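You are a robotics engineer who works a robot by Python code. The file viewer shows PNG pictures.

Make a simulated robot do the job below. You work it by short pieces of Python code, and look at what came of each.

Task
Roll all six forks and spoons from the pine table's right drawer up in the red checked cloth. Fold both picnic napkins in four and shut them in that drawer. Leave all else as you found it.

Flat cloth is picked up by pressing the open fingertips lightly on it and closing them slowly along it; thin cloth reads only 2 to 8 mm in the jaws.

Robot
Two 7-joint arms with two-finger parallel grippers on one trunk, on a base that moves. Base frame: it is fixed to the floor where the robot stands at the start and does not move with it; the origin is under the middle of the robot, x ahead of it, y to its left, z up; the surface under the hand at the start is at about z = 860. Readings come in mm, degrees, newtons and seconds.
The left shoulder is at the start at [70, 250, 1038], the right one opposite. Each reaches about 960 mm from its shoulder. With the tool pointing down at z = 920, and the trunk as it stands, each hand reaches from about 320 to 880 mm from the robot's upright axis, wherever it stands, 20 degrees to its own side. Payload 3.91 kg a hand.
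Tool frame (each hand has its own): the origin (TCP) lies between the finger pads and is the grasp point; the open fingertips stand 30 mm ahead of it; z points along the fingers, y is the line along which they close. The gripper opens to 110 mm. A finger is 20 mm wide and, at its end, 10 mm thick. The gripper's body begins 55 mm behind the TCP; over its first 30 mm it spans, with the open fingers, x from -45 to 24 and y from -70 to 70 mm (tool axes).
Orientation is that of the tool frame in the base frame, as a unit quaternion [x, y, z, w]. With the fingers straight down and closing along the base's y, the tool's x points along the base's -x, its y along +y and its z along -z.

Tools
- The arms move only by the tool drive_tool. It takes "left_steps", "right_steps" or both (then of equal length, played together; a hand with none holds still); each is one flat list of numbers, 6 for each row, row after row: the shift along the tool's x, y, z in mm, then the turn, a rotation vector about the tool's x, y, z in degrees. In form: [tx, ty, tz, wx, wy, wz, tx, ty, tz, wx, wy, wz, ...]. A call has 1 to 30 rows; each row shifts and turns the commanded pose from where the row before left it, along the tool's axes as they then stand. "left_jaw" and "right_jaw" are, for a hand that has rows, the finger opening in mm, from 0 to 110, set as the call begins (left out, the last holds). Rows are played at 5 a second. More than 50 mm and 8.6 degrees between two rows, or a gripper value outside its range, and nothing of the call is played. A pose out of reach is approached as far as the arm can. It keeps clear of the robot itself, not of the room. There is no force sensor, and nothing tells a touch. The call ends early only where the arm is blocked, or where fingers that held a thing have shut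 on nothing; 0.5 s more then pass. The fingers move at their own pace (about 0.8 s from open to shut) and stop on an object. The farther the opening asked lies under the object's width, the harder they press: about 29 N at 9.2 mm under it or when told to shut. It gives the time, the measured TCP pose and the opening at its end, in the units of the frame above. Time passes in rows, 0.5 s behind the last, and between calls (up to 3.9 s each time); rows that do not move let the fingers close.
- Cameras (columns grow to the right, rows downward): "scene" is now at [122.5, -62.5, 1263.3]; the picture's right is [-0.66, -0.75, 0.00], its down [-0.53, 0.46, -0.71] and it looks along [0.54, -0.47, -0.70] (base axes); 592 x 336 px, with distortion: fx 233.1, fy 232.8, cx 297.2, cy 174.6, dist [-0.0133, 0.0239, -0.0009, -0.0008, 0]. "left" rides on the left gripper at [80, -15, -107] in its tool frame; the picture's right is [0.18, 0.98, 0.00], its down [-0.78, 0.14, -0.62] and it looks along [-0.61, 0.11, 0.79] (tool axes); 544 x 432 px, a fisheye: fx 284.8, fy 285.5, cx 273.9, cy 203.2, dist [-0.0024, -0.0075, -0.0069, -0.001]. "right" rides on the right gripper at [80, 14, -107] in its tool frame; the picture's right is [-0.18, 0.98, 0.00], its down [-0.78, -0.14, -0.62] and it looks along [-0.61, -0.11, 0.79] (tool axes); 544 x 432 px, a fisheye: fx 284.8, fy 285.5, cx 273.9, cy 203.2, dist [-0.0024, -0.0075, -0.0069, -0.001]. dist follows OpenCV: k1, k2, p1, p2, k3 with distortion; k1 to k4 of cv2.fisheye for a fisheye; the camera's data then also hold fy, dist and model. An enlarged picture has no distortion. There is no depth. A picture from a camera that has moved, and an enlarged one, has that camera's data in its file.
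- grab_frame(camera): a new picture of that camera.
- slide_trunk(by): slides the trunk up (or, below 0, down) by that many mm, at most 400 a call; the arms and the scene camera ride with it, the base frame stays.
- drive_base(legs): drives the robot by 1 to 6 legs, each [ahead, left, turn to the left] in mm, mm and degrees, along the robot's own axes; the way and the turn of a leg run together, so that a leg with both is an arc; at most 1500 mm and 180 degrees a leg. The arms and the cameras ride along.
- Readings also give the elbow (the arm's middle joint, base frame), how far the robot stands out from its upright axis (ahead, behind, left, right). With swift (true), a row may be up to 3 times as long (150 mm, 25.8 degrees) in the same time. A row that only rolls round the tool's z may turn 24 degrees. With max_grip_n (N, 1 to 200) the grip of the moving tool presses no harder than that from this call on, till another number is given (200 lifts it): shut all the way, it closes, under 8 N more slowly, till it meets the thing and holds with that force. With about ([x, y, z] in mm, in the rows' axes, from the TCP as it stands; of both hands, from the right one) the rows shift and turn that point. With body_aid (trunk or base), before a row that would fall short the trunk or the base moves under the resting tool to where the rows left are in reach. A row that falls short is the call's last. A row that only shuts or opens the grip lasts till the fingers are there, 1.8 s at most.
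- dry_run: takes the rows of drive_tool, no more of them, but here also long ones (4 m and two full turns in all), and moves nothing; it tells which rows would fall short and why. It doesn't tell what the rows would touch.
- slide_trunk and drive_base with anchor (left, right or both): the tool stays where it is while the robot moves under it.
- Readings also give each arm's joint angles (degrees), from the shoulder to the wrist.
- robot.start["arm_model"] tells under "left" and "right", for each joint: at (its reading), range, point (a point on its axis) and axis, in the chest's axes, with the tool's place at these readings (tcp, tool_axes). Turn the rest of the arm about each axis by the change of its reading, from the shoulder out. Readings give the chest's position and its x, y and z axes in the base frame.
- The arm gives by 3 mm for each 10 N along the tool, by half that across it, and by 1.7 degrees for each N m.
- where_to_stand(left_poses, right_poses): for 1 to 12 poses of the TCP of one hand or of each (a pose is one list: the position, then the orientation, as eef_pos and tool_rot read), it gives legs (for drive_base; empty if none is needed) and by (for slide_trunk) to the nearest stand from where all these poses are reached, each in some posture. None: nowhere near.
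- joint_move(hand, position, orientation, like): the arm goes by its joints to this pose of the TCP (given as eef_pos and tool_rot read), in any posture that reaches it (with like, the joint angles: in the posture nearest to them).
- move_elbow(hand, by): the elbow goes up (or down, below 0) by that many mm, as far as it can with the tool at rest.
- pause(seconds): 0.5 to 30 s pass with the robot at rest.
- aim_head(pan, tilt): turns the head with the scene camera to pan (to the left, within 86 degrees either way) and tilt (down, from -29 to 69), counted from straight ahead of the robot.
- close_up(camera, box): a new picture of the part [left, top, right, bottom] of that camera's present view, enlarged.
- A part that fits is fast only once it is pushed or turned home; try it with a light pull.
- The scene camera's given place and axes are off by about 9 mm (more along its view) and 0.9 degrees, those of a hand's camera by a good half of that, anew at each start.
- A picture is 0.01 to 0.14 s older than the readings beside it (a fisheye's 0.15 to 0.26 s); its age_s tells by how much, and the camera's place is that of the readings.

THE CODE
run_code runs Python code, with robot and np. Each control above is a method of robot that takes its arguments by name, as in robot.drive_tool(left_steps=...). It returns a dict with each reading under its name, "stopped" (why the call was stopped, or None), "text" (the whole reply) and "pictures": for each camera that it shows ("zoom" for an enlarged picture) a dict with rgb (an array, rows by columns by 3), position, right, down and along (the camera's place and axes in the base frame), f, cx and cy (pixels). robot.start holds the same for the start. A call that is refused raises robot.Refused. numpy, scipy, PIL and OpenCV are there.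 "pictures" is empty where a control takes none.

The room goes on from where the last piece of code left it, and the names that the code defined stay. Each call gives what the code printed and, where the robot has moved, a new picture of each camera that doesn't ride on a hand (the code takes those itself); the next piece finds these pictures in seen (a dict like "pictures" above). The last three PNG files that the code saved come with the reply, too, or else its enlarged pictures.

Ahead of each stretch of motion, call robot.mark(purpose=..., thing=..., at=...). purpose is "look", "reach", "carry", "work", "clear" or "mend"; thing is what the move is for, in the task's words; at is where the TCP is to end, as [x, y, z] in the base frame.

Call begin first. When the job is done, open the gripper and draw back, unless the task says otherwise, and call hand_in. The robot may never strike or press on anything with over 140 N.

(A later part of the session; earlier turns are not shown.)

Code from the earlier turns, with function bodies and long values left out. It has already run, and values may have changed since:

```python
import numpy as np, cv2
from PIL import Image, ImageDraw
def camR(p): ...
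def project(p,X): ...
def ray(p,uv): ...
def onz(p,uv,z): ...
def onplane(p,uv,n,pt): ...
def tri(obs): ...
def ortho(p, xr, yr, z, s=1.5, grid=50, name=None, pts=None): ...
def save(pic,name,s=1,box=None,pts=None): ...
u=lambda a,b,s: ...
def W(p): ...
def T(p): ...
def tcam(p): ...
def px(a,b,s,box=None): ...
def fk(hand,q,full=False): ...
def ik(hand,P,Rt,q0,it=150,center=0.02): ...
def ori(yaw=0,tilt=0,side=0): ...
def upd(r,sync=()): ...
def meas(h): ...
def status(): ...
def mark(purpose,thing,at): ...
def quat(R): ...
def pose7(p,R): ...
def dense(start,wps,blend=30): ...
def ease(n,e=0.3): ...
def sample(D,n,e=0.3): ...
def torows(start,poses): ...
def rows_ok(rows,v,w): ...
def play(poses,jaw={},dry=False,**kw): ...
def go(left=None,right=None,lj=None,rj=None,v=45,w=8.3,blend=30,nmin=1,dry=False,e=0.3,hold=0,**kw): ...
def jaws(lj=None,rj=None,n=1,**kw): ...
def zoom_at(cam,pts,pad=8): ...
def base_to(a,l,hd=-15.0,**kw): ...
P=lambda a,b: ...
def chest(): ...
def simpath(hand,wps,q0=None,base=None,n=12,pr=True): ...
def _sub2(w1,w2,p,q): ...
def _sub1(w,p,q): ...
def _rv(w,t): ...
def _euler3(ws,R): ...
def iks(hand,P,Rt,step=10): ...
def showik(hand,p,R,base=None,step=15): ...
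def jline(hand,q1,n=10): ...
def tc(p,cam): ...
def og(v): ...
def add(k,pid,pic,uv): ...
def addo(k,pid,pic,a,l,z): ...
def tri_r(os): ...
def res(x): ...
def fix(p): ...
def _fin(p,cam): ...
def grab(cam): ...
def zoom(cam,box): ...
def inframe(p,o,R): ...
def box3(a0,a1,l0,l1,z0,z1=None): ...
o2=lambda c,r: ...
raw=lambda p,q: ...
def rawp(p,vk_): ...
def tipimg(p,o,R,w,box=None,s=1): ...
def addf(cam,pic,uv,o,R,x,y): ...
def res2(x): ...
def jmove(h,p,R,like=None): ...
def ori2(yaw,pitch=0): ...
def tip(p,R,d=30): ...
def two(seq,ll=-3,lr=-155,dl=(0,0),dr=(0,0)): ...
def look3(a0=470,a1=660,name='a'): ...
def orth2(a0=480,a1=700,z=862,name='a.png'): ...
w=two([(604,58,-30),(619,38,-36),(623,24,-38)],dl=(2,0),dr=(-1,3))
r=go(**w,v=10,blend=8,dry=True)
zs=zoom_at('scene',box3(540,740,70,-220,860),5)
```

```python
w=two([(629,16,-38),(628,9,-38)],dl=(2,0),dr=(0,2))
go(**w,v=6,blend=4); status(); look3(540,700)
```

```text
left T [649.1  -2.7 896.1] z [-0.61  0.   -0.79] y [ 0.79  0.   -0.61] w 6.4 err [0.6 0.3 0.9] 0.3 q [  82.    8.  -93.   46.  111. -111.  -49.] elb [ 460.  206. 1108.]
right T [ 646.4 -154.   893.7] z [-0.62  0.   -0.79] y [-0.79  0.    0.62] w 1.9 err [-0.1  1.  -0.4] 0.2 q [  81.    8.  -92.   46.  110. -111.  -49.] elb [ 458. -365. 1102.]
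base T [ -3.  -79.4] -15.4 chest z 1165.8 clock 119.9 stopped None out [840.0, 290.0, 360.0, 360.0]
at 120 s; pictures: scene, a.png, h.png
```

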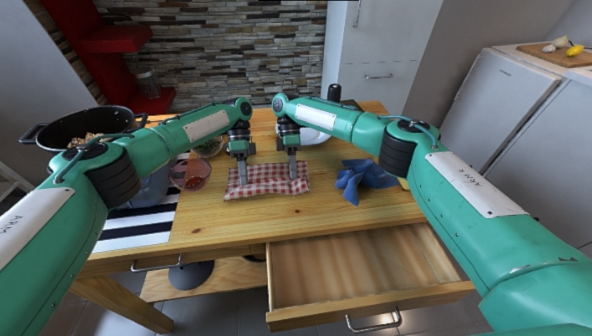

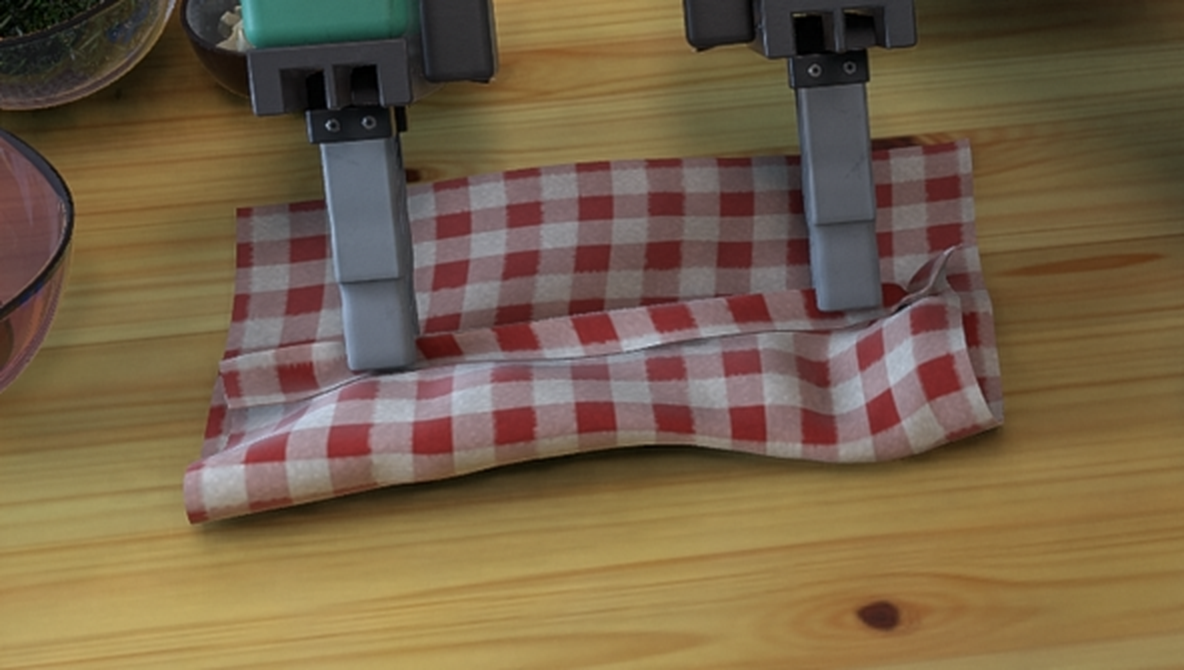

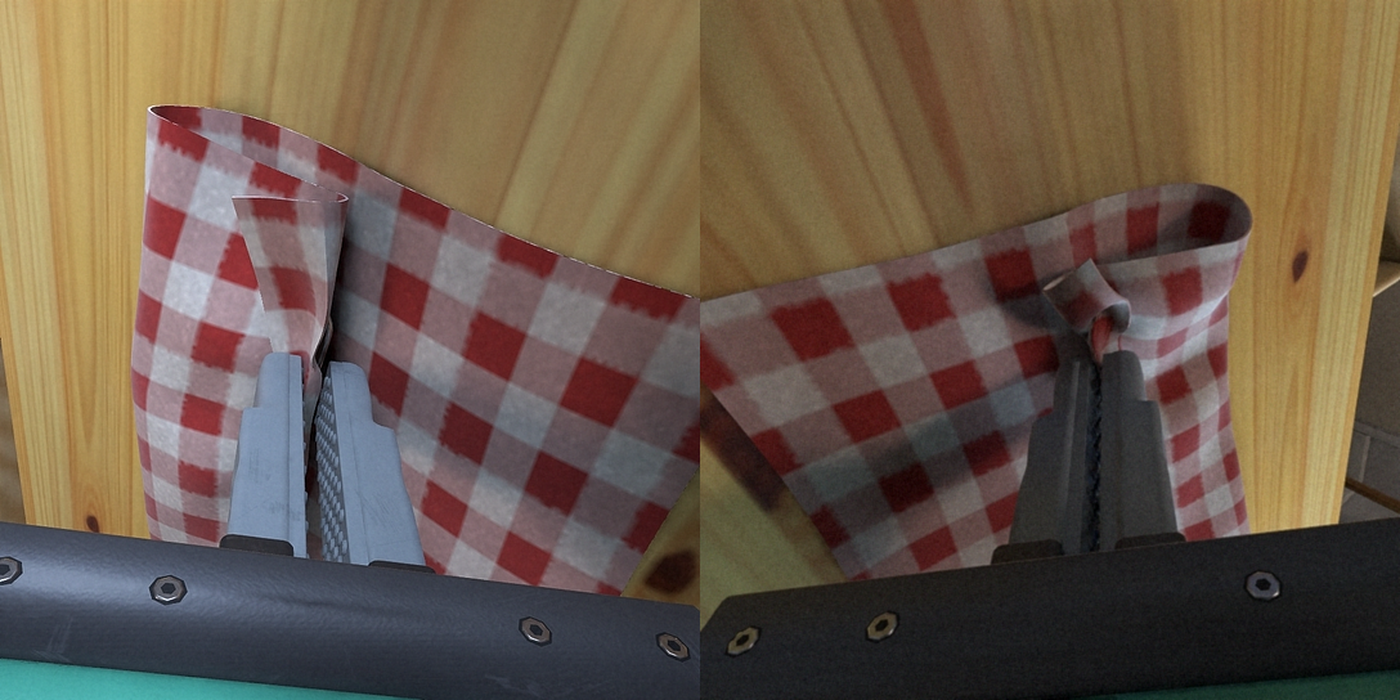

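```python
mark('clear',"the red checked cloth's edge",[610,-155,945])
w=two([(624,15,-38),(645,38,-36)],dl=(2,0),dr=(0,2))
go(**w,v=9,blend=4,lj=20,rj=18,max_grip_n=20); status(); look3(540,700)
```

```text
left T [665.   -2.8 924.3] z [-0.59 -0.   -0.81] y [ 0.81 -0.   -0.59] w 20.3 err [ 0.3  0.2 -0.6] 0.2 q [  84.    7.  -94.   43.  112. -111.  -51.] elb [ 463.  199. 1129.]
right T [ 662.7 -154.1  923.5] z [-0.59 -0.   -0.81] y [-0.81  0.    0.59] w 17.9 err [ 0.   0.9 -0.3] 0.4 q [  84.    6.  -92.   43.  110. -112.  -50.] elb [ 462. -356. 1124.]
base T [ -3.  -79.4] -15.4 chest z 1168.5 clock 121.5 stopped None out [850.0, 290.0, 350.0, 350.0]
at 121 s; pictures: scene, a.png, h.png
```

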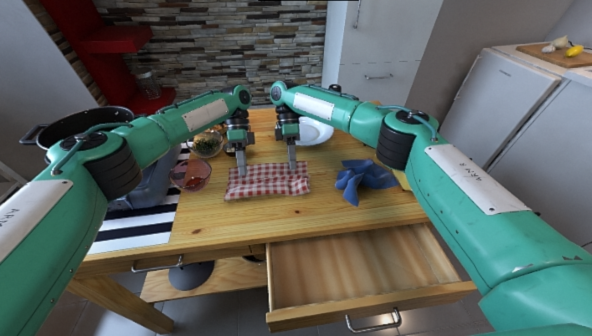

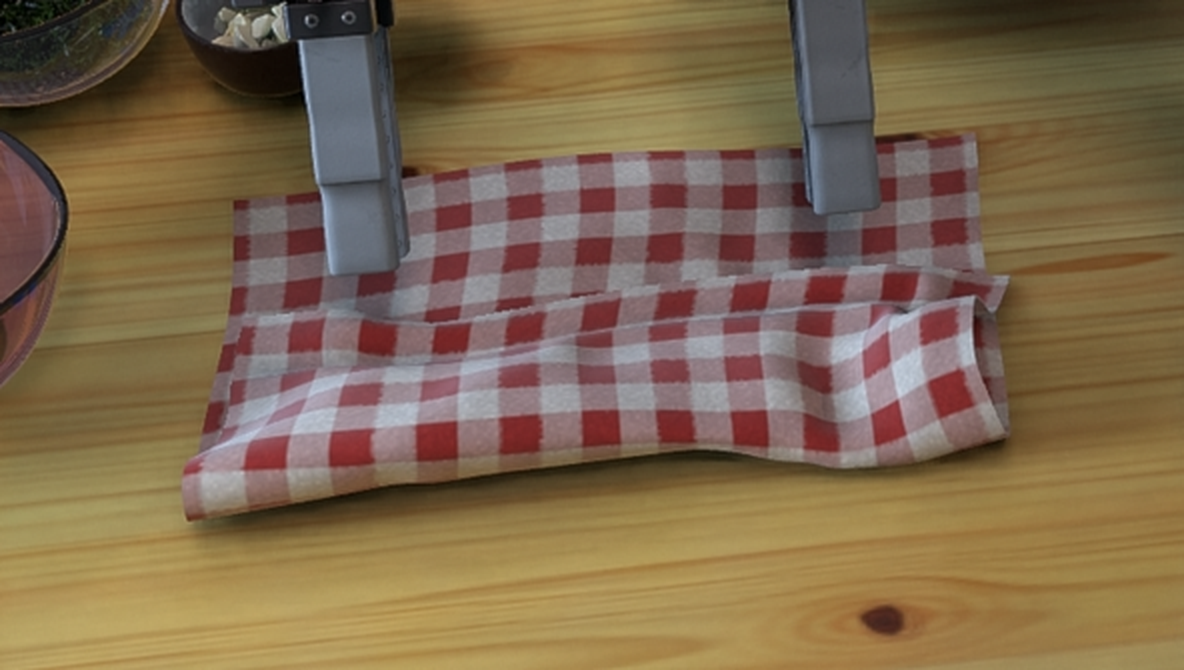

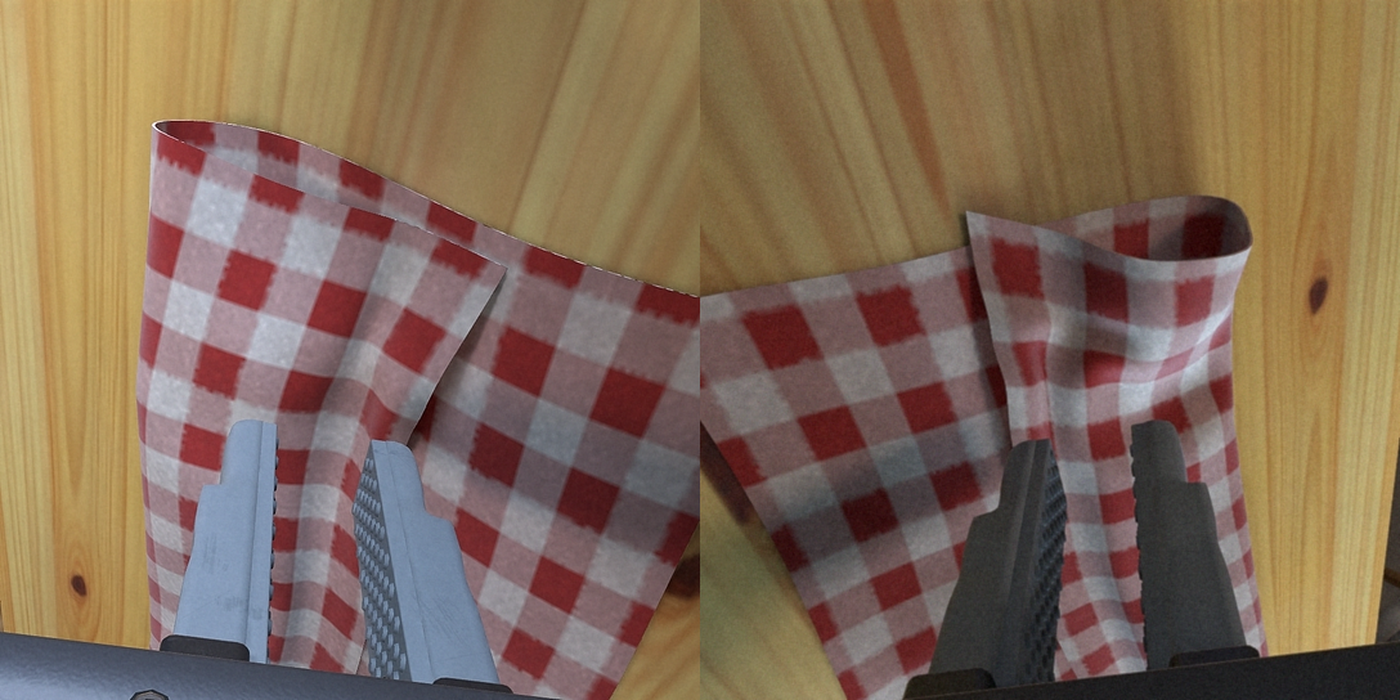

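```python
src7=r'''
def sweep(pics,xr,yr,zs,s=1.0,win=7,pairs=None,feat=None):
    feat=feat or (lambda im:(im[...,1]/(im[...,0]+10)))
    best=None
    sc=[]
    for z in zs:
        G=[];V=[]
        for p in pics:
            im=ortho(p,xr,yr,z,s,grid=0).astype(np.float32); g=feat(im); V.append(im.sum(-1)>3)
            m=cv2.GaussianBlur(g,(0,0),win*s); g=g-m; G.append(g)
        best=np.full(G[0].shape,-1,np.float32)
        for i,j in (pairs or [(0,k) for k in range(1,len(pics))]):
            B=lambda x:cv2.GaussianBlur(x,(0,0),win*s*0.6)
            n=B(G[i]*G[j])/np.sqrt(B(G[i]**2)*B(G[j]**2)+1e-7); n[~(V[i]&V[j])]=-1; best=np.maximum(best,n)
        sc.append(best)
    sc=np.array(sc); return np.array(zs)[sc.argmax(0)],sc.max(0)
def hmap(a0,a1,name='m.png',lr=(-225,65),zr_=(858,905),thr=0.75):
    zs_=zoom_at('scene',box3(a0,a1,lr[1],lr[0],860,890),3); zl=zoom_at('left',box3(a0,a1,60,-80,860,890),3); zr=zoom_at('right',box3(a0,a1,-80,-220,860,890),3)
    H,C=sweep([zs_,zl,zr],(a0,a1),lr,np.arange(zr_[0],zr_[1],1.5),s=1.0,win=6)
    col=cv2.applyColorMap(np.clip((H-858)/42*255,0,255).astype(np.uint8),cv2.COLORMAP_TURBO)[...,::-1].copy(); col[C<thr]=0
    col=cv2.resize(col,None,fx=3.5,fy=3.5,interpolation=cv2.INTER_NEAREST)
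    for a in range(int(np.ceil(a0/20))*20,a1,20): r=int((a1-a)*3.5); cv2.line(col,(0,r),(col.shape[1],r),(255,255,255),1); cv2.putText(col,str(a),(2,r-2),0,.45,(255,255,255),1)
    for l in range(-220,61,20): c=int((lr[1]-l)*3.5); cv2.putText(col,str(l),(c-14,12),0,.4,(255,255,255),1)
    Image.fromarray(np.vstack([col,cv2.resize(ortho(zs_,(a0,a1),lr,872,3.5,grid=20),col.shape[1::-1])])).save(name)
    for l in (30,0,-25,-50,-80,-110,-135,-160,-190):
        c=lr[1]-l; print('l',l,' '.join('%3d'%(H[a1-a,c]-860) if C[a1-a,c]>thr else '  .' for a in range(a0+5,a1,5)))
    print('a    ',' '.join('%3d'%a for a in range(a0+5,a1,5)))
'''
exec(src7); open('h.py','a').write(src7)
hmap(545,690)
```

```text
l 30   .   .   .   .  25  25  25  25   .   .   .   .   .   .  10   .   .   5   4   5   5   5   .   0   1   1   0   0
l 0   .   .   .   .  25   .   .   .   .  26  25  23   .   .   .   .   .   4   5   7   .   .   .   1   1   0  -2   .
l -25   .   .   .   .   .   .   .   .   .  28   .  23   .   .   .   .   .   4  37   .   .  28   .   .   0   0   1   1
l -50   .   .   .   .   .   .   .   .   .  28  28  29   .   .   .   .   .  35   2   2   .  25   .   .   .   .   .   .
l -80   .   .   .   .   .   .   .   .  23   .   .   .   .   .   .   .   .   .   4   4   2   .   .   .   .   .   .   .
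l -110   .   .   .   .   .   .   .  19  19  16   .   .   .   7   .   .  10  10   .   .   .   .   .   .   .   .   .   .
l -135   .   .   .   .   .   .   .   .   .   .   .   .   .   .  13  11  10  10   .   .   .   .   .   2   2   2   2   2
l -160   .   .   .   .   .   .   .   .   .   .   .   .   2   1   .  22  22  22   7  10   .   .   2   2   2   2   2   .
l -190   .   .   .   .   .   .   .   .   .   .   .   .   .   .   .  38   .   8   .   .   .   .   2   2   2   2   2   2
a     550 555 560 565 570 575 580 585 590 595 600 605 610 615 620 625 630 635 640 645 650 655 660 665 670 675 680 685
at 121 s; pictures: m.png
```

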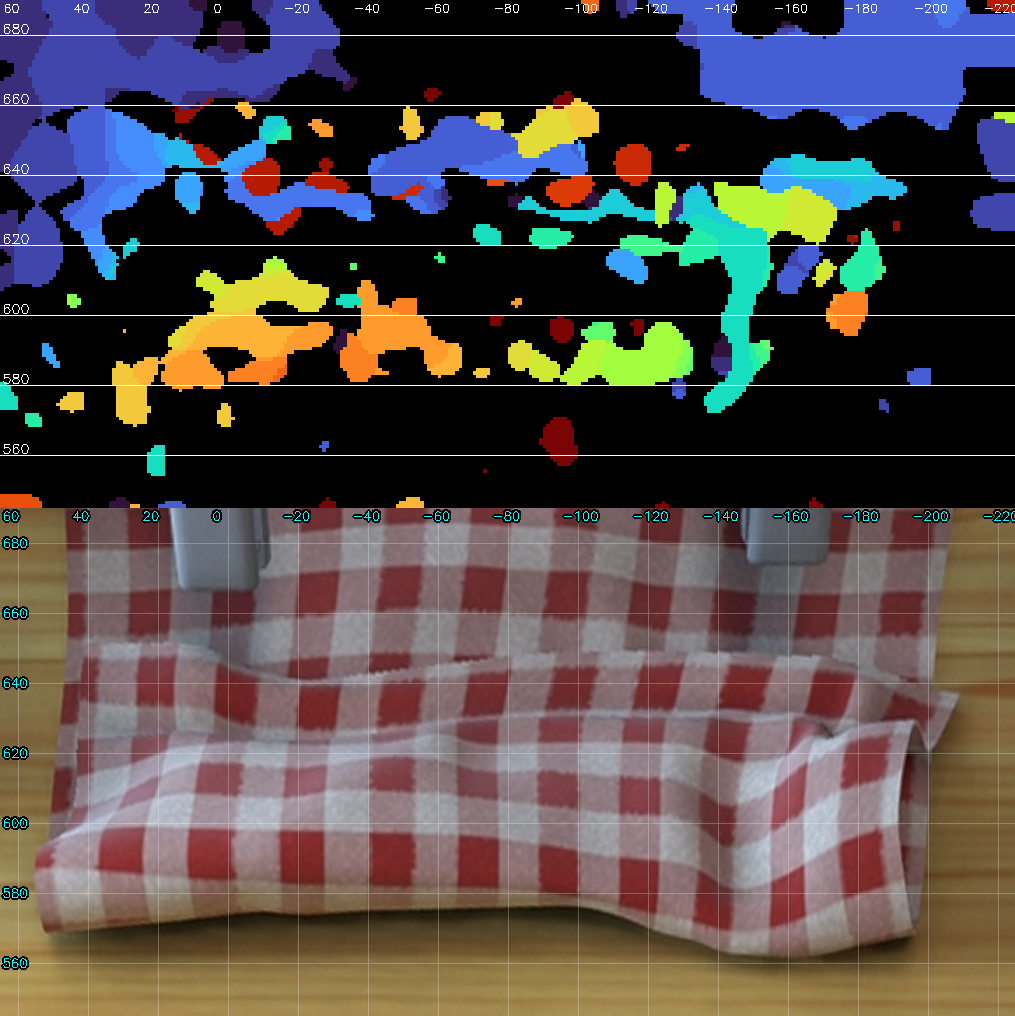

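```python
mark('reach',"the cloth with the forks and spoons",[598,-138,891])
w=two([(615,58,-12),(598,45,0),(598,2,0)],ll=-22,lr=-138,dl=(0,0),dr=(0,0))
r=go(**w,v=25,blend=10,dry=True)
if 'every row' in r['text']:
    go(**w,v=22,blend=10,lj=76,rj=82); status(); look3(540,690)
```

```text
DRY every row is in reach
left T [598.  -21.2 894.4] z [ 0.  0. -1.] y [1. 0. 0.] w 76.0 err [-0.   0.8 -0.2] 0.2 q [ 88.  24. -99.  92.  88. -80. -21.] elb [ 441.  311. 1150.]
right T [ 598.  -137.4  890.7] z [-0. -0. -1.] y [-1. -0.  0.] w 82.1 err [ 0.   0.6 -0.8] 0.2 q [ 86.  23. -97.  91.  86. -82. -22.] elb [ 439. -469. 1138.]
base T [ -3.  -79.4] -15.4 chest z 1164.8 clock 124.4 stopped None out [660.0, 290.0, 460.0, 460.0]
at 124 s; pictures: scene, a.png, h.png
```

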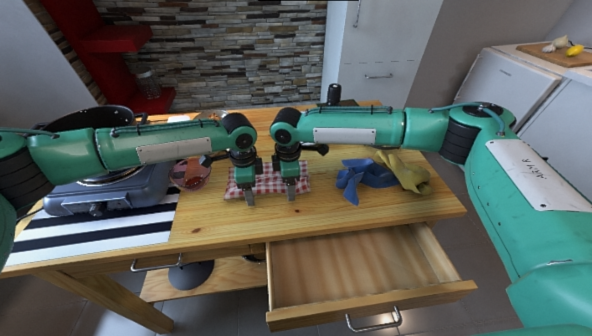

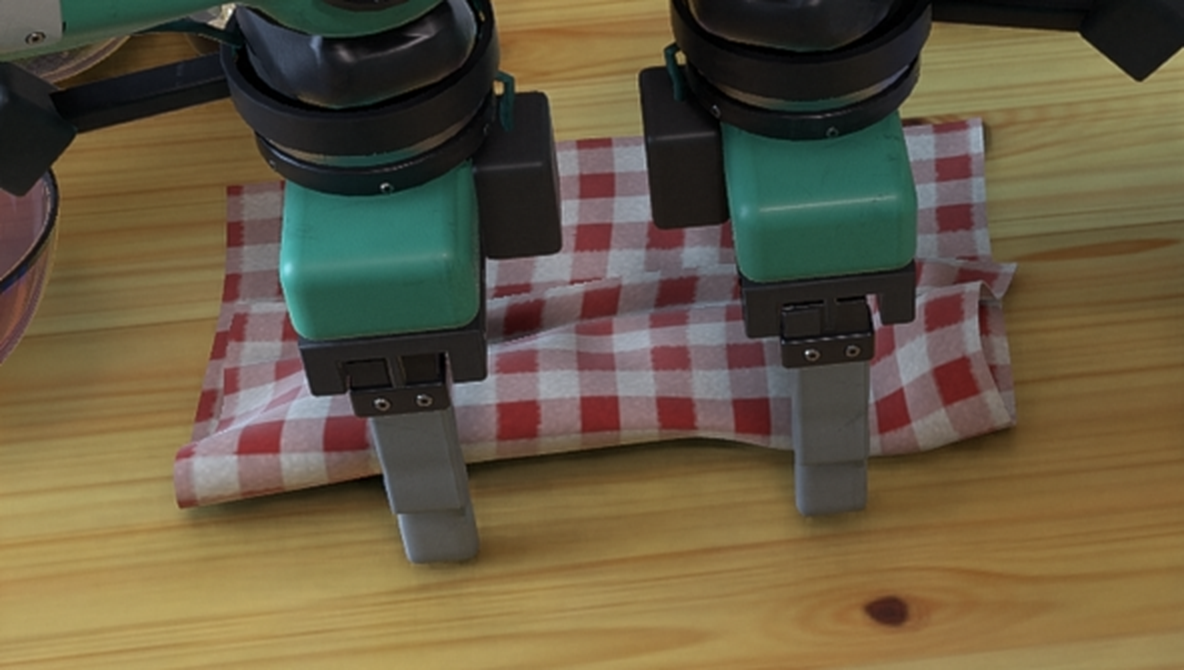

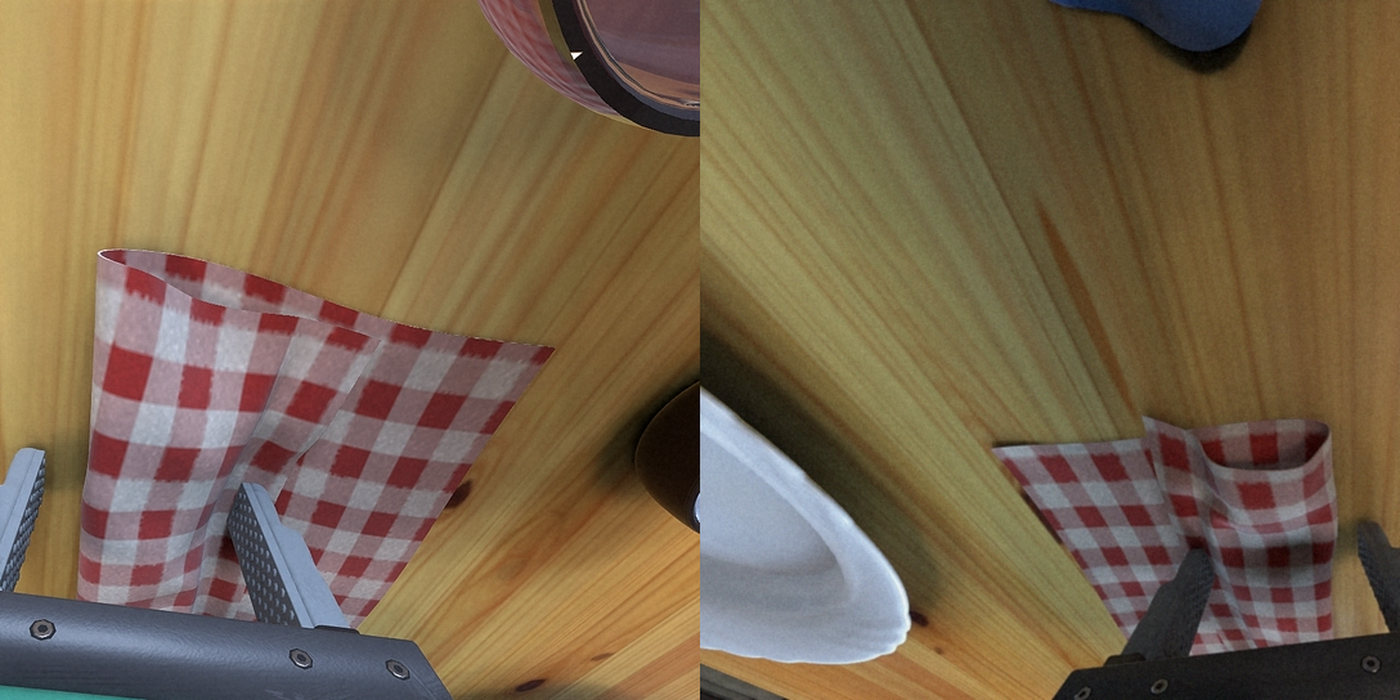

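```python
mark('work',"the cloth with the forks and spoons",[598,-138,891])
jaws(lj=0,rj=0,max_grip_n=7); status(); look3(540,690)
```

```text
left T [598.1 -21.2 894.8] z [-0. -0. -1.] y [ 1. -0. -0.] w 40.0 err [0.1 0.8 0.2] 0.2 q [ 88.  24. -99.  91.  88. -80. -22.] elb [ 441.  311. 1149.]
right T [ 598.3 -137.5  891.3] z [ 0.  0. -1.] y [-1.  0. -0.] w 35.5 err [ 0.3  0.5 -0.2] 0.2 q [ 86.  23. -97.  91.  86. -82. -22.] elb [ 439. -470. 1138.]
base T [ -3.  -79.4] -15.4 chest z 1164.8 clock 128.4 stopped None out [660.0, 290.0, 460.0, 460.0]
at 128 s; pictures: scene, a.png, h.png
```

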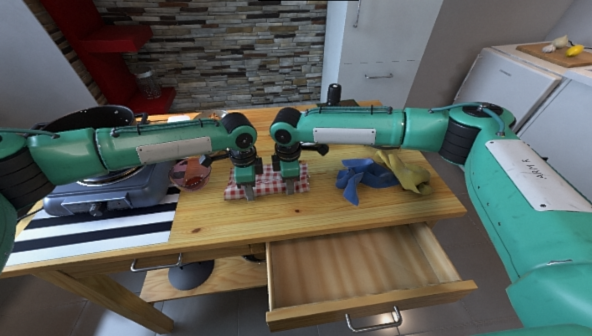

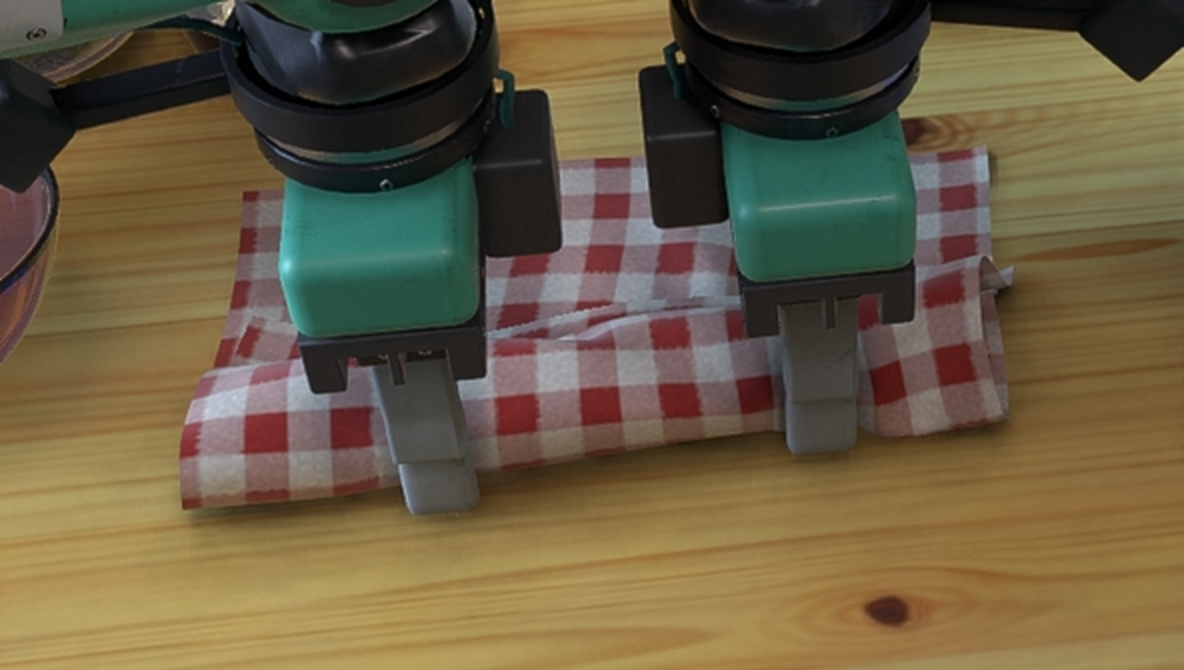

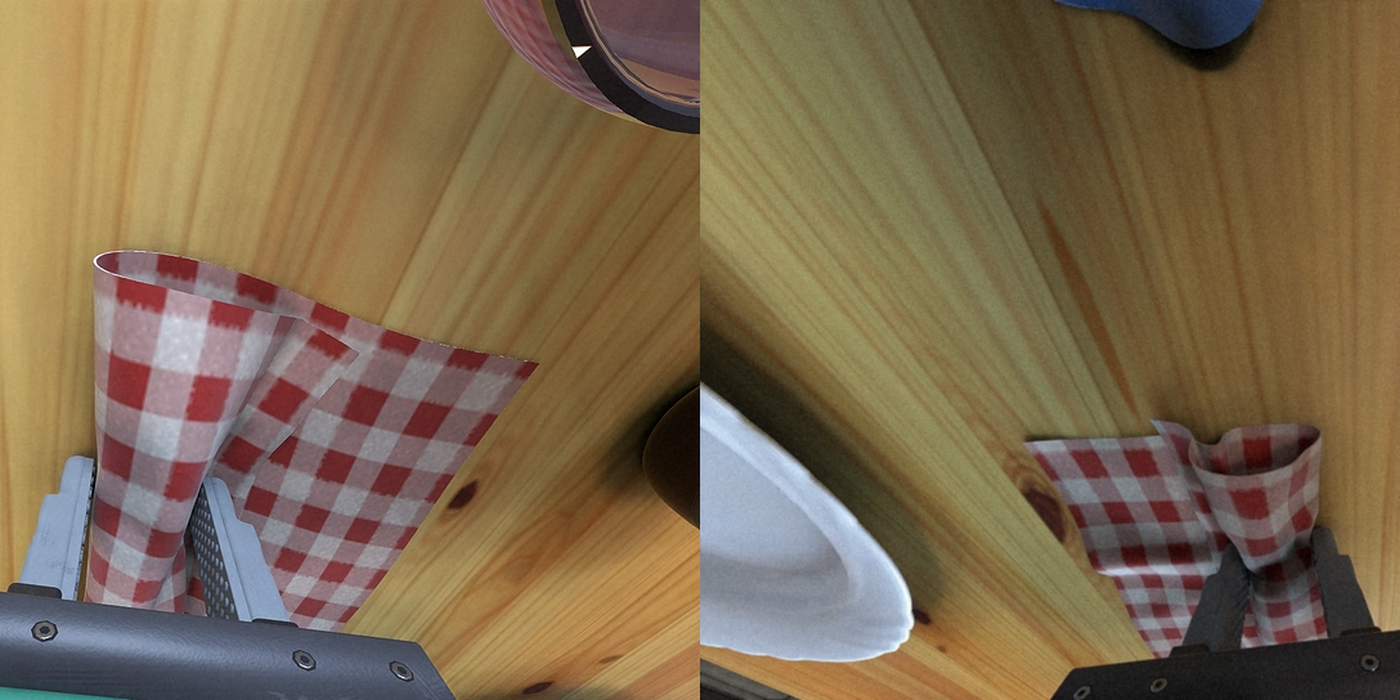

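```python
jaws(lj=0,rj=0,max_grip_n=12)
w=two([(602,12,-3),(612,28,-15),(614,38,-30)],ll=-22,lr=-138)
go(**w,v=7,w=5,blend=6); status(); look3(550,700)
```

```text
left T [629.7 -21.8 925.6] z [-0.5   0.   -0.87] y [ 0.87 -0.01 -0.5 ] w 20.2 err [ 0.7  0.2 -1. ] 0.3 q [  86.   13.  -94.   61.  111. -103.  -41.] elb [ 459.  239. 1136.]
right T [ 629.4 -137.   922.4] z [-0.51  0.   -0.86] y [-0.86 -0.    0.51] w 13.1 err [ 0.4  1.  -1.1] 0.4 q [  84.   12.  -92.   60.  110. -104.  -41.] elb [ 457. -396. 1128.]
base T [ -3.  -79.4] -15.4 chest z 1166.3 clock 132.1 stopped None out [800.0, 290.0, 400.0, 390.0]
at 132 s; pictures: scene, a.png, h.png
```

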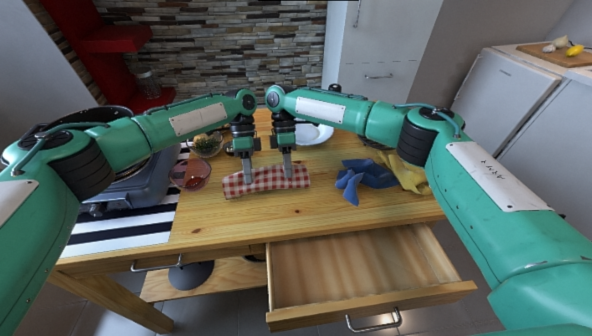

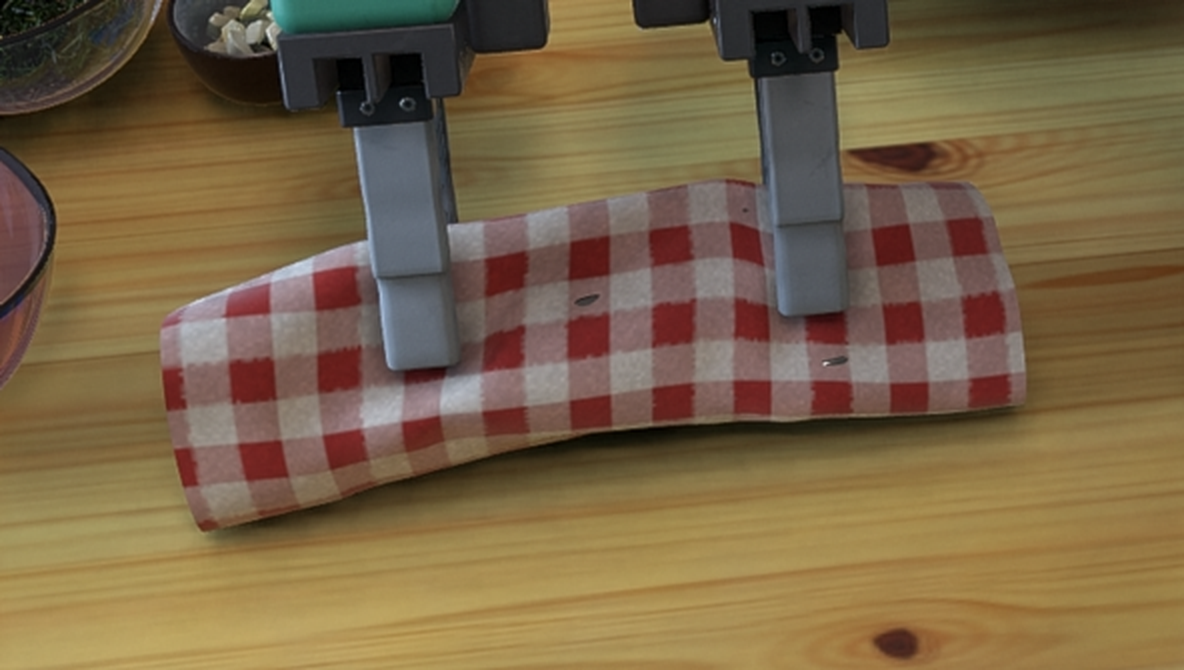

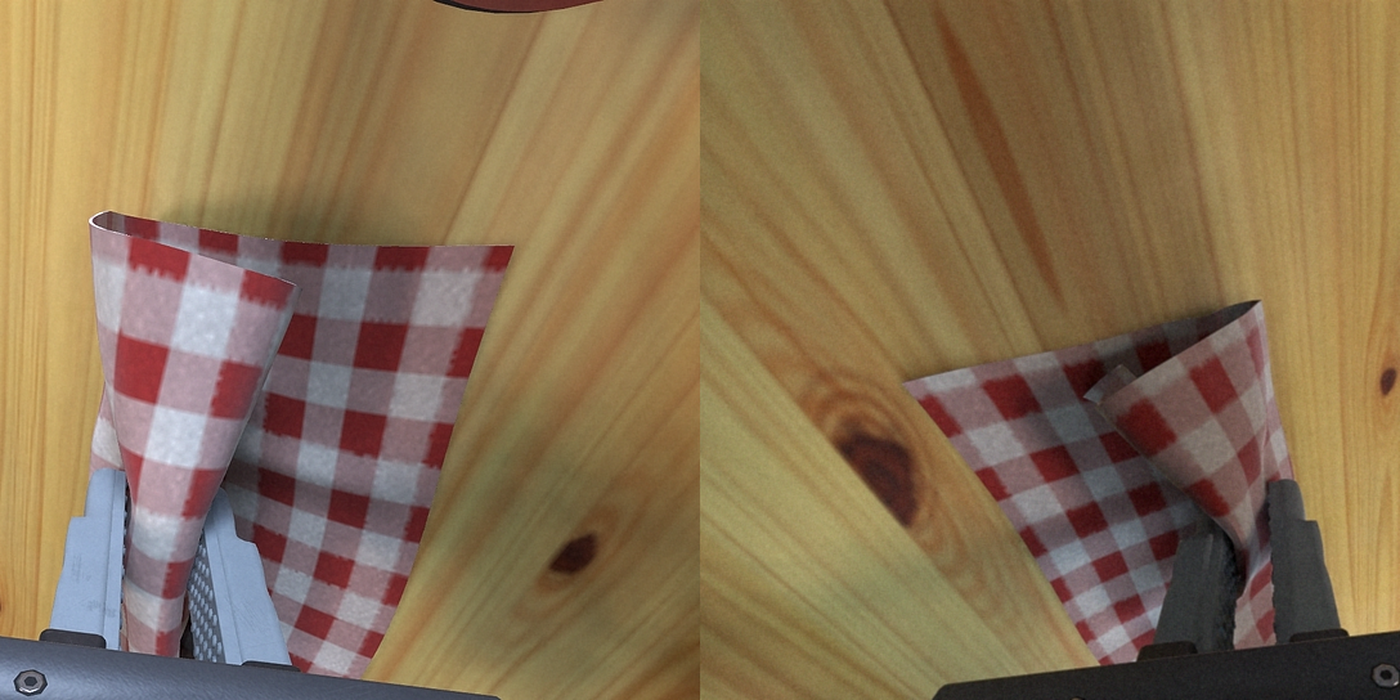

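```python
zl=zoom_at('left',box3(590,670,55,-60,870,930),3); zr=zoom_at('right',box3(590,670,-110,-215,870,930),3)
save(zl,'a.png',1.6); save(zr,'b.png',1.6)
a=grab('left'); b=grab('right'); Image.fromarray(np.hstack([a['rgb'],b['rgb']])).resize((1632,648),Image.LANCZOS).save('c.png')
```

```text
at 132 s; pictures: a.png, b.png, c.png
```

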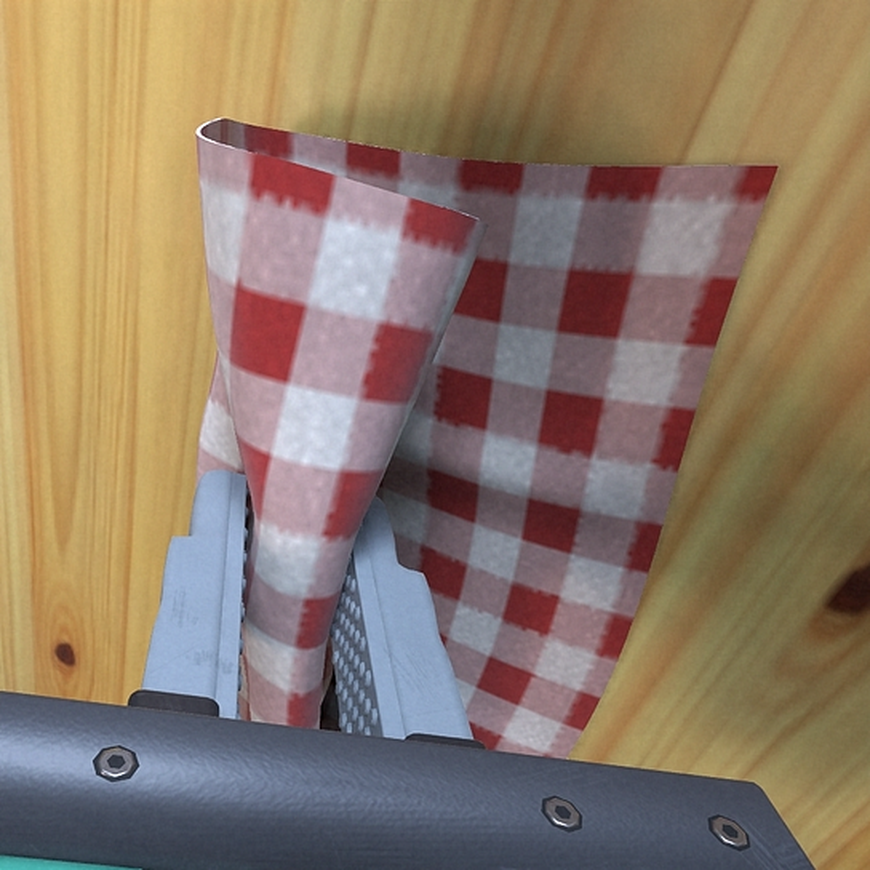

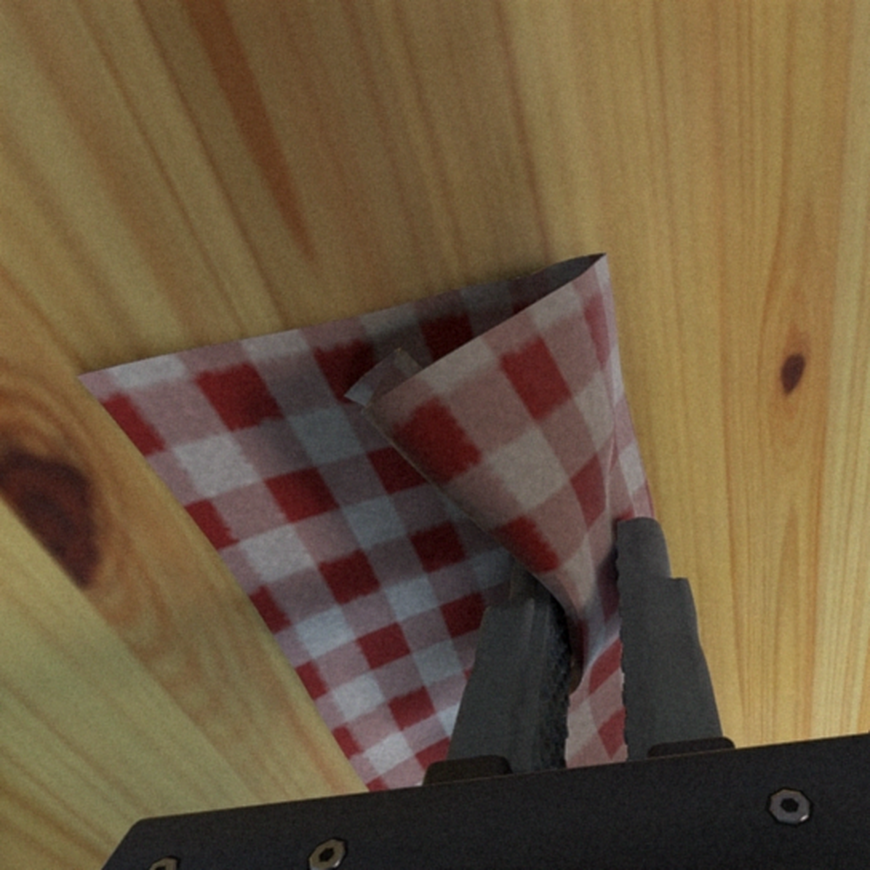

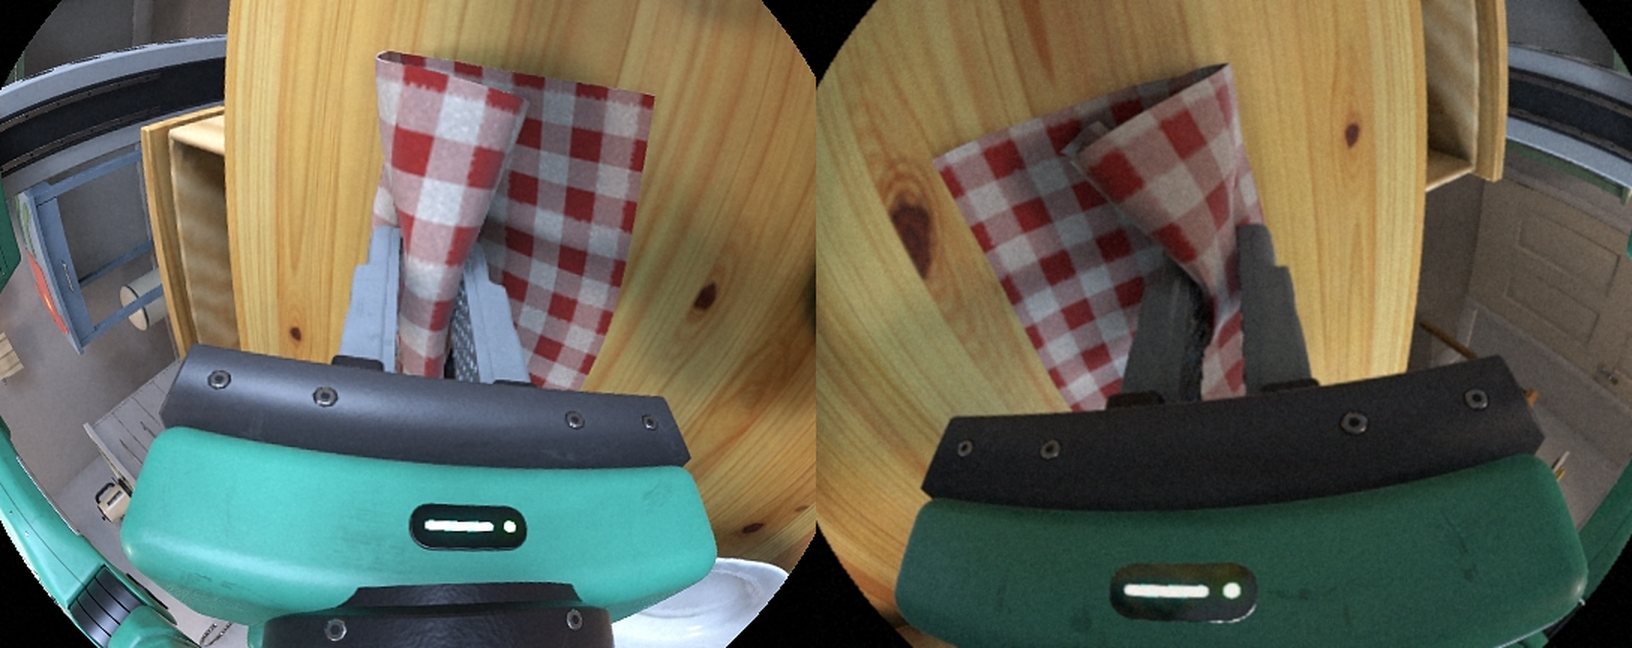

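```python
for a,t in ((545,-50),(530,-55),(510,-58),(495,-62)):
    p,R=tip([a,-138,880],ori(90,t))
    for zt_ in (1167,1270):
        c=np.array([0,-79,zt_]); o=iks('right',p-c,R,5); o=[x for x in o if x[1][5]<0]
        b=max(o,key=lambda x:x[2]) if o else None
        print(a,t,zt_,None if b is None else (b[0],b[1].round(),round(b[2])))
    w=two([(a,36,t),(a+5,20,t)],ll=-22,lr=-138); go(**w,v=12,w=5,blend=6,dry=True)
```

```text
545 -50 1167 (np.int64(125), array([  94.,    7., -127.,   59.,  148., -100.,  -51.]), 15)
545 -50 1270 (np.int64(125), array([  84.,    3., -129.,   49.,  144.,  -98.,  -56.]), 17)
DRY every row is in reach
530 -55 1167 (np.int64(125), array([  93.,    7., -127.,   59.,  151., -103.,  -51.]), 12)
530 -55 1270 (np.int64(125), array([  82.,    2., -129.,   48.,  146., -101.,  -56.]), 14)
DRY every row is in reach
510 -58 1167 (np.int64(125), array([  93.,    7., -128.,   62.,  153., -103.,  -49.]), 11)
510 -58 1270 (np.int64(125), array([  82.,    3., -130.,   51.,  148., -101.,  -55.]), 14)
DRY every row is in reach
495 -62 1167 (np.int64(120), array([  90.,    9., -124.,   63.,  151., -105.,  -46.]), 10)
495 -62 1270 (np.int64(125), array([  81.,    3., -130.,   51.,  150., -103.,  -55.]), 12)
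DRY every row is in reach
at 132 s; pictures: scene
```

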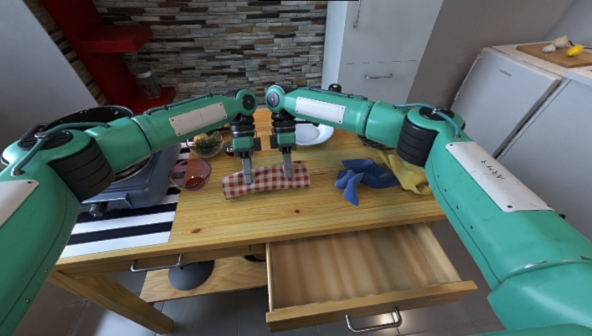

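```python
mark('work',"the cloth with the forks and spoons",[555,-138,895])
w=two([(570,36,-48),(522,33,-60),(528,23,-60)],ll=-22,lr=-138,dr=(0,-1))
go(**w,v=12,w=4,blend=6); status(); look3(470,650)
```

```text
left T [554.5 -21.3 899.9] z [-0.87 -0.   -0.5 ] y [ 0.5  -0.   -0.87] w 17.9 err [ 0.5  0.7 -0.7] 0.3 q [  82.   11. -103.   57.  135. -114.  -40.] elb [ 457.  225. 1106.]
right T [ 553.7 -137.4  896.4] z [-0.87 -0.   -0.5 ] y [-0.5  -0.01  0.87] w 12.5 err [-0.3  0.6 -0.1] 0.5 q [  82.   10. -104.   56.  135. -115.  -41.] elb [ 457. -381. 1105.]
base T [ -3.  -79.4] -15.4 chest z 1166.9 clock 135.3 stopped None out [790.0, 290.0, 390.0, 380.0]
at 135 s; pictures: scene, a.png, h.png
```

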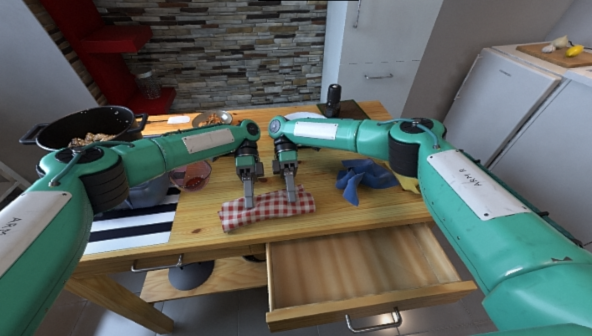

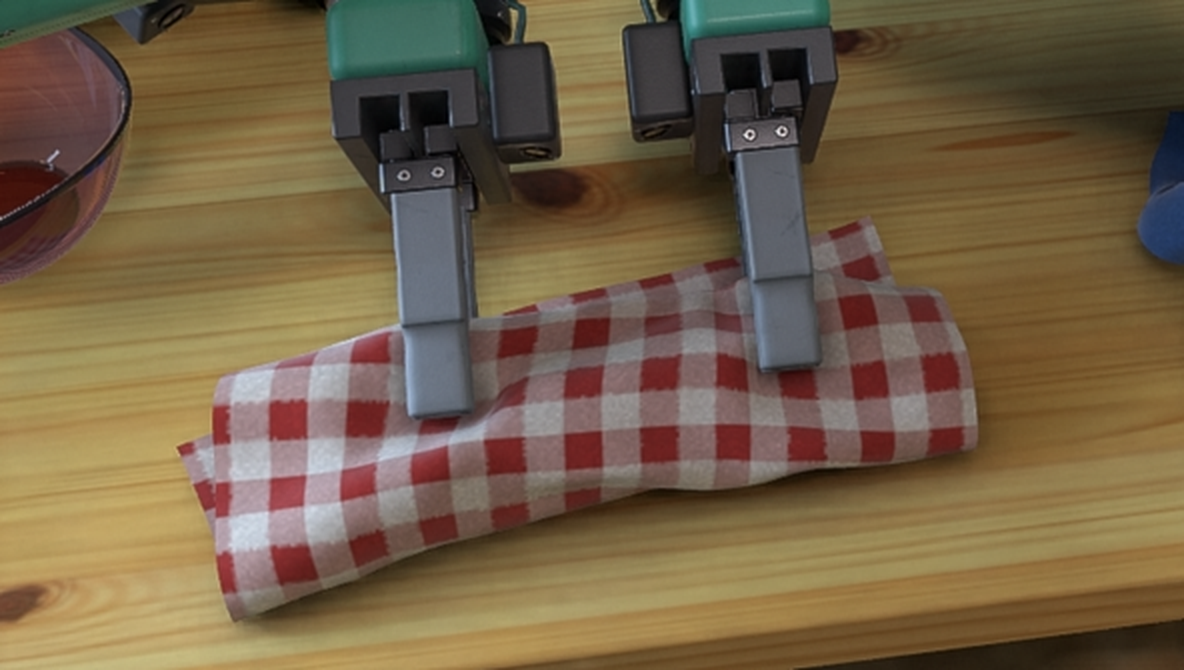

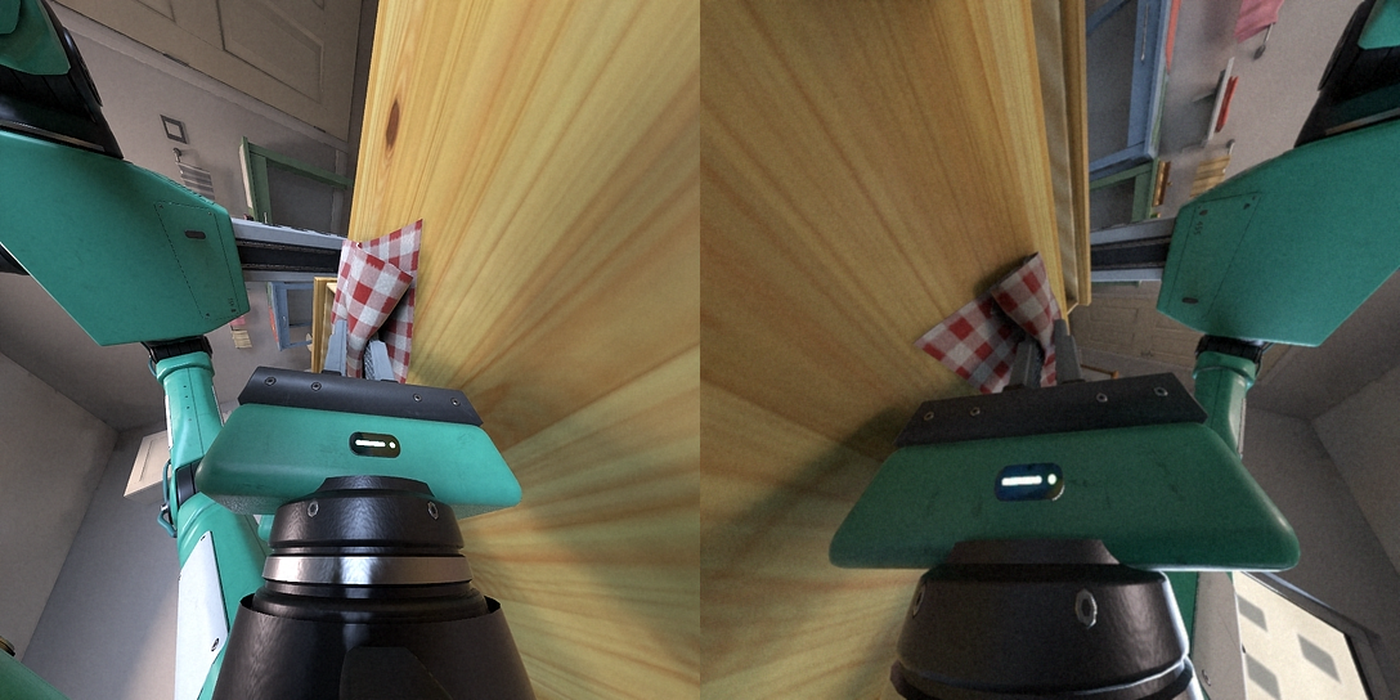

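```python
zl=zoom_at('left',box3(490,570,60,-40,858,905),3); zr=zoom_at('right',box3(500,600,-120,-215,858,905),3)
save(zl,'a.png',1.6); save(zr,'b.png',1.6)
ortho(zoom_at('scene',box3(470,630,80,-220,860,890),5),(450,640),(-240,90),872,3.5,name='c.png',grid=20)
```

```text
at 135 s; pictures: a.png, b.png, c.png
```

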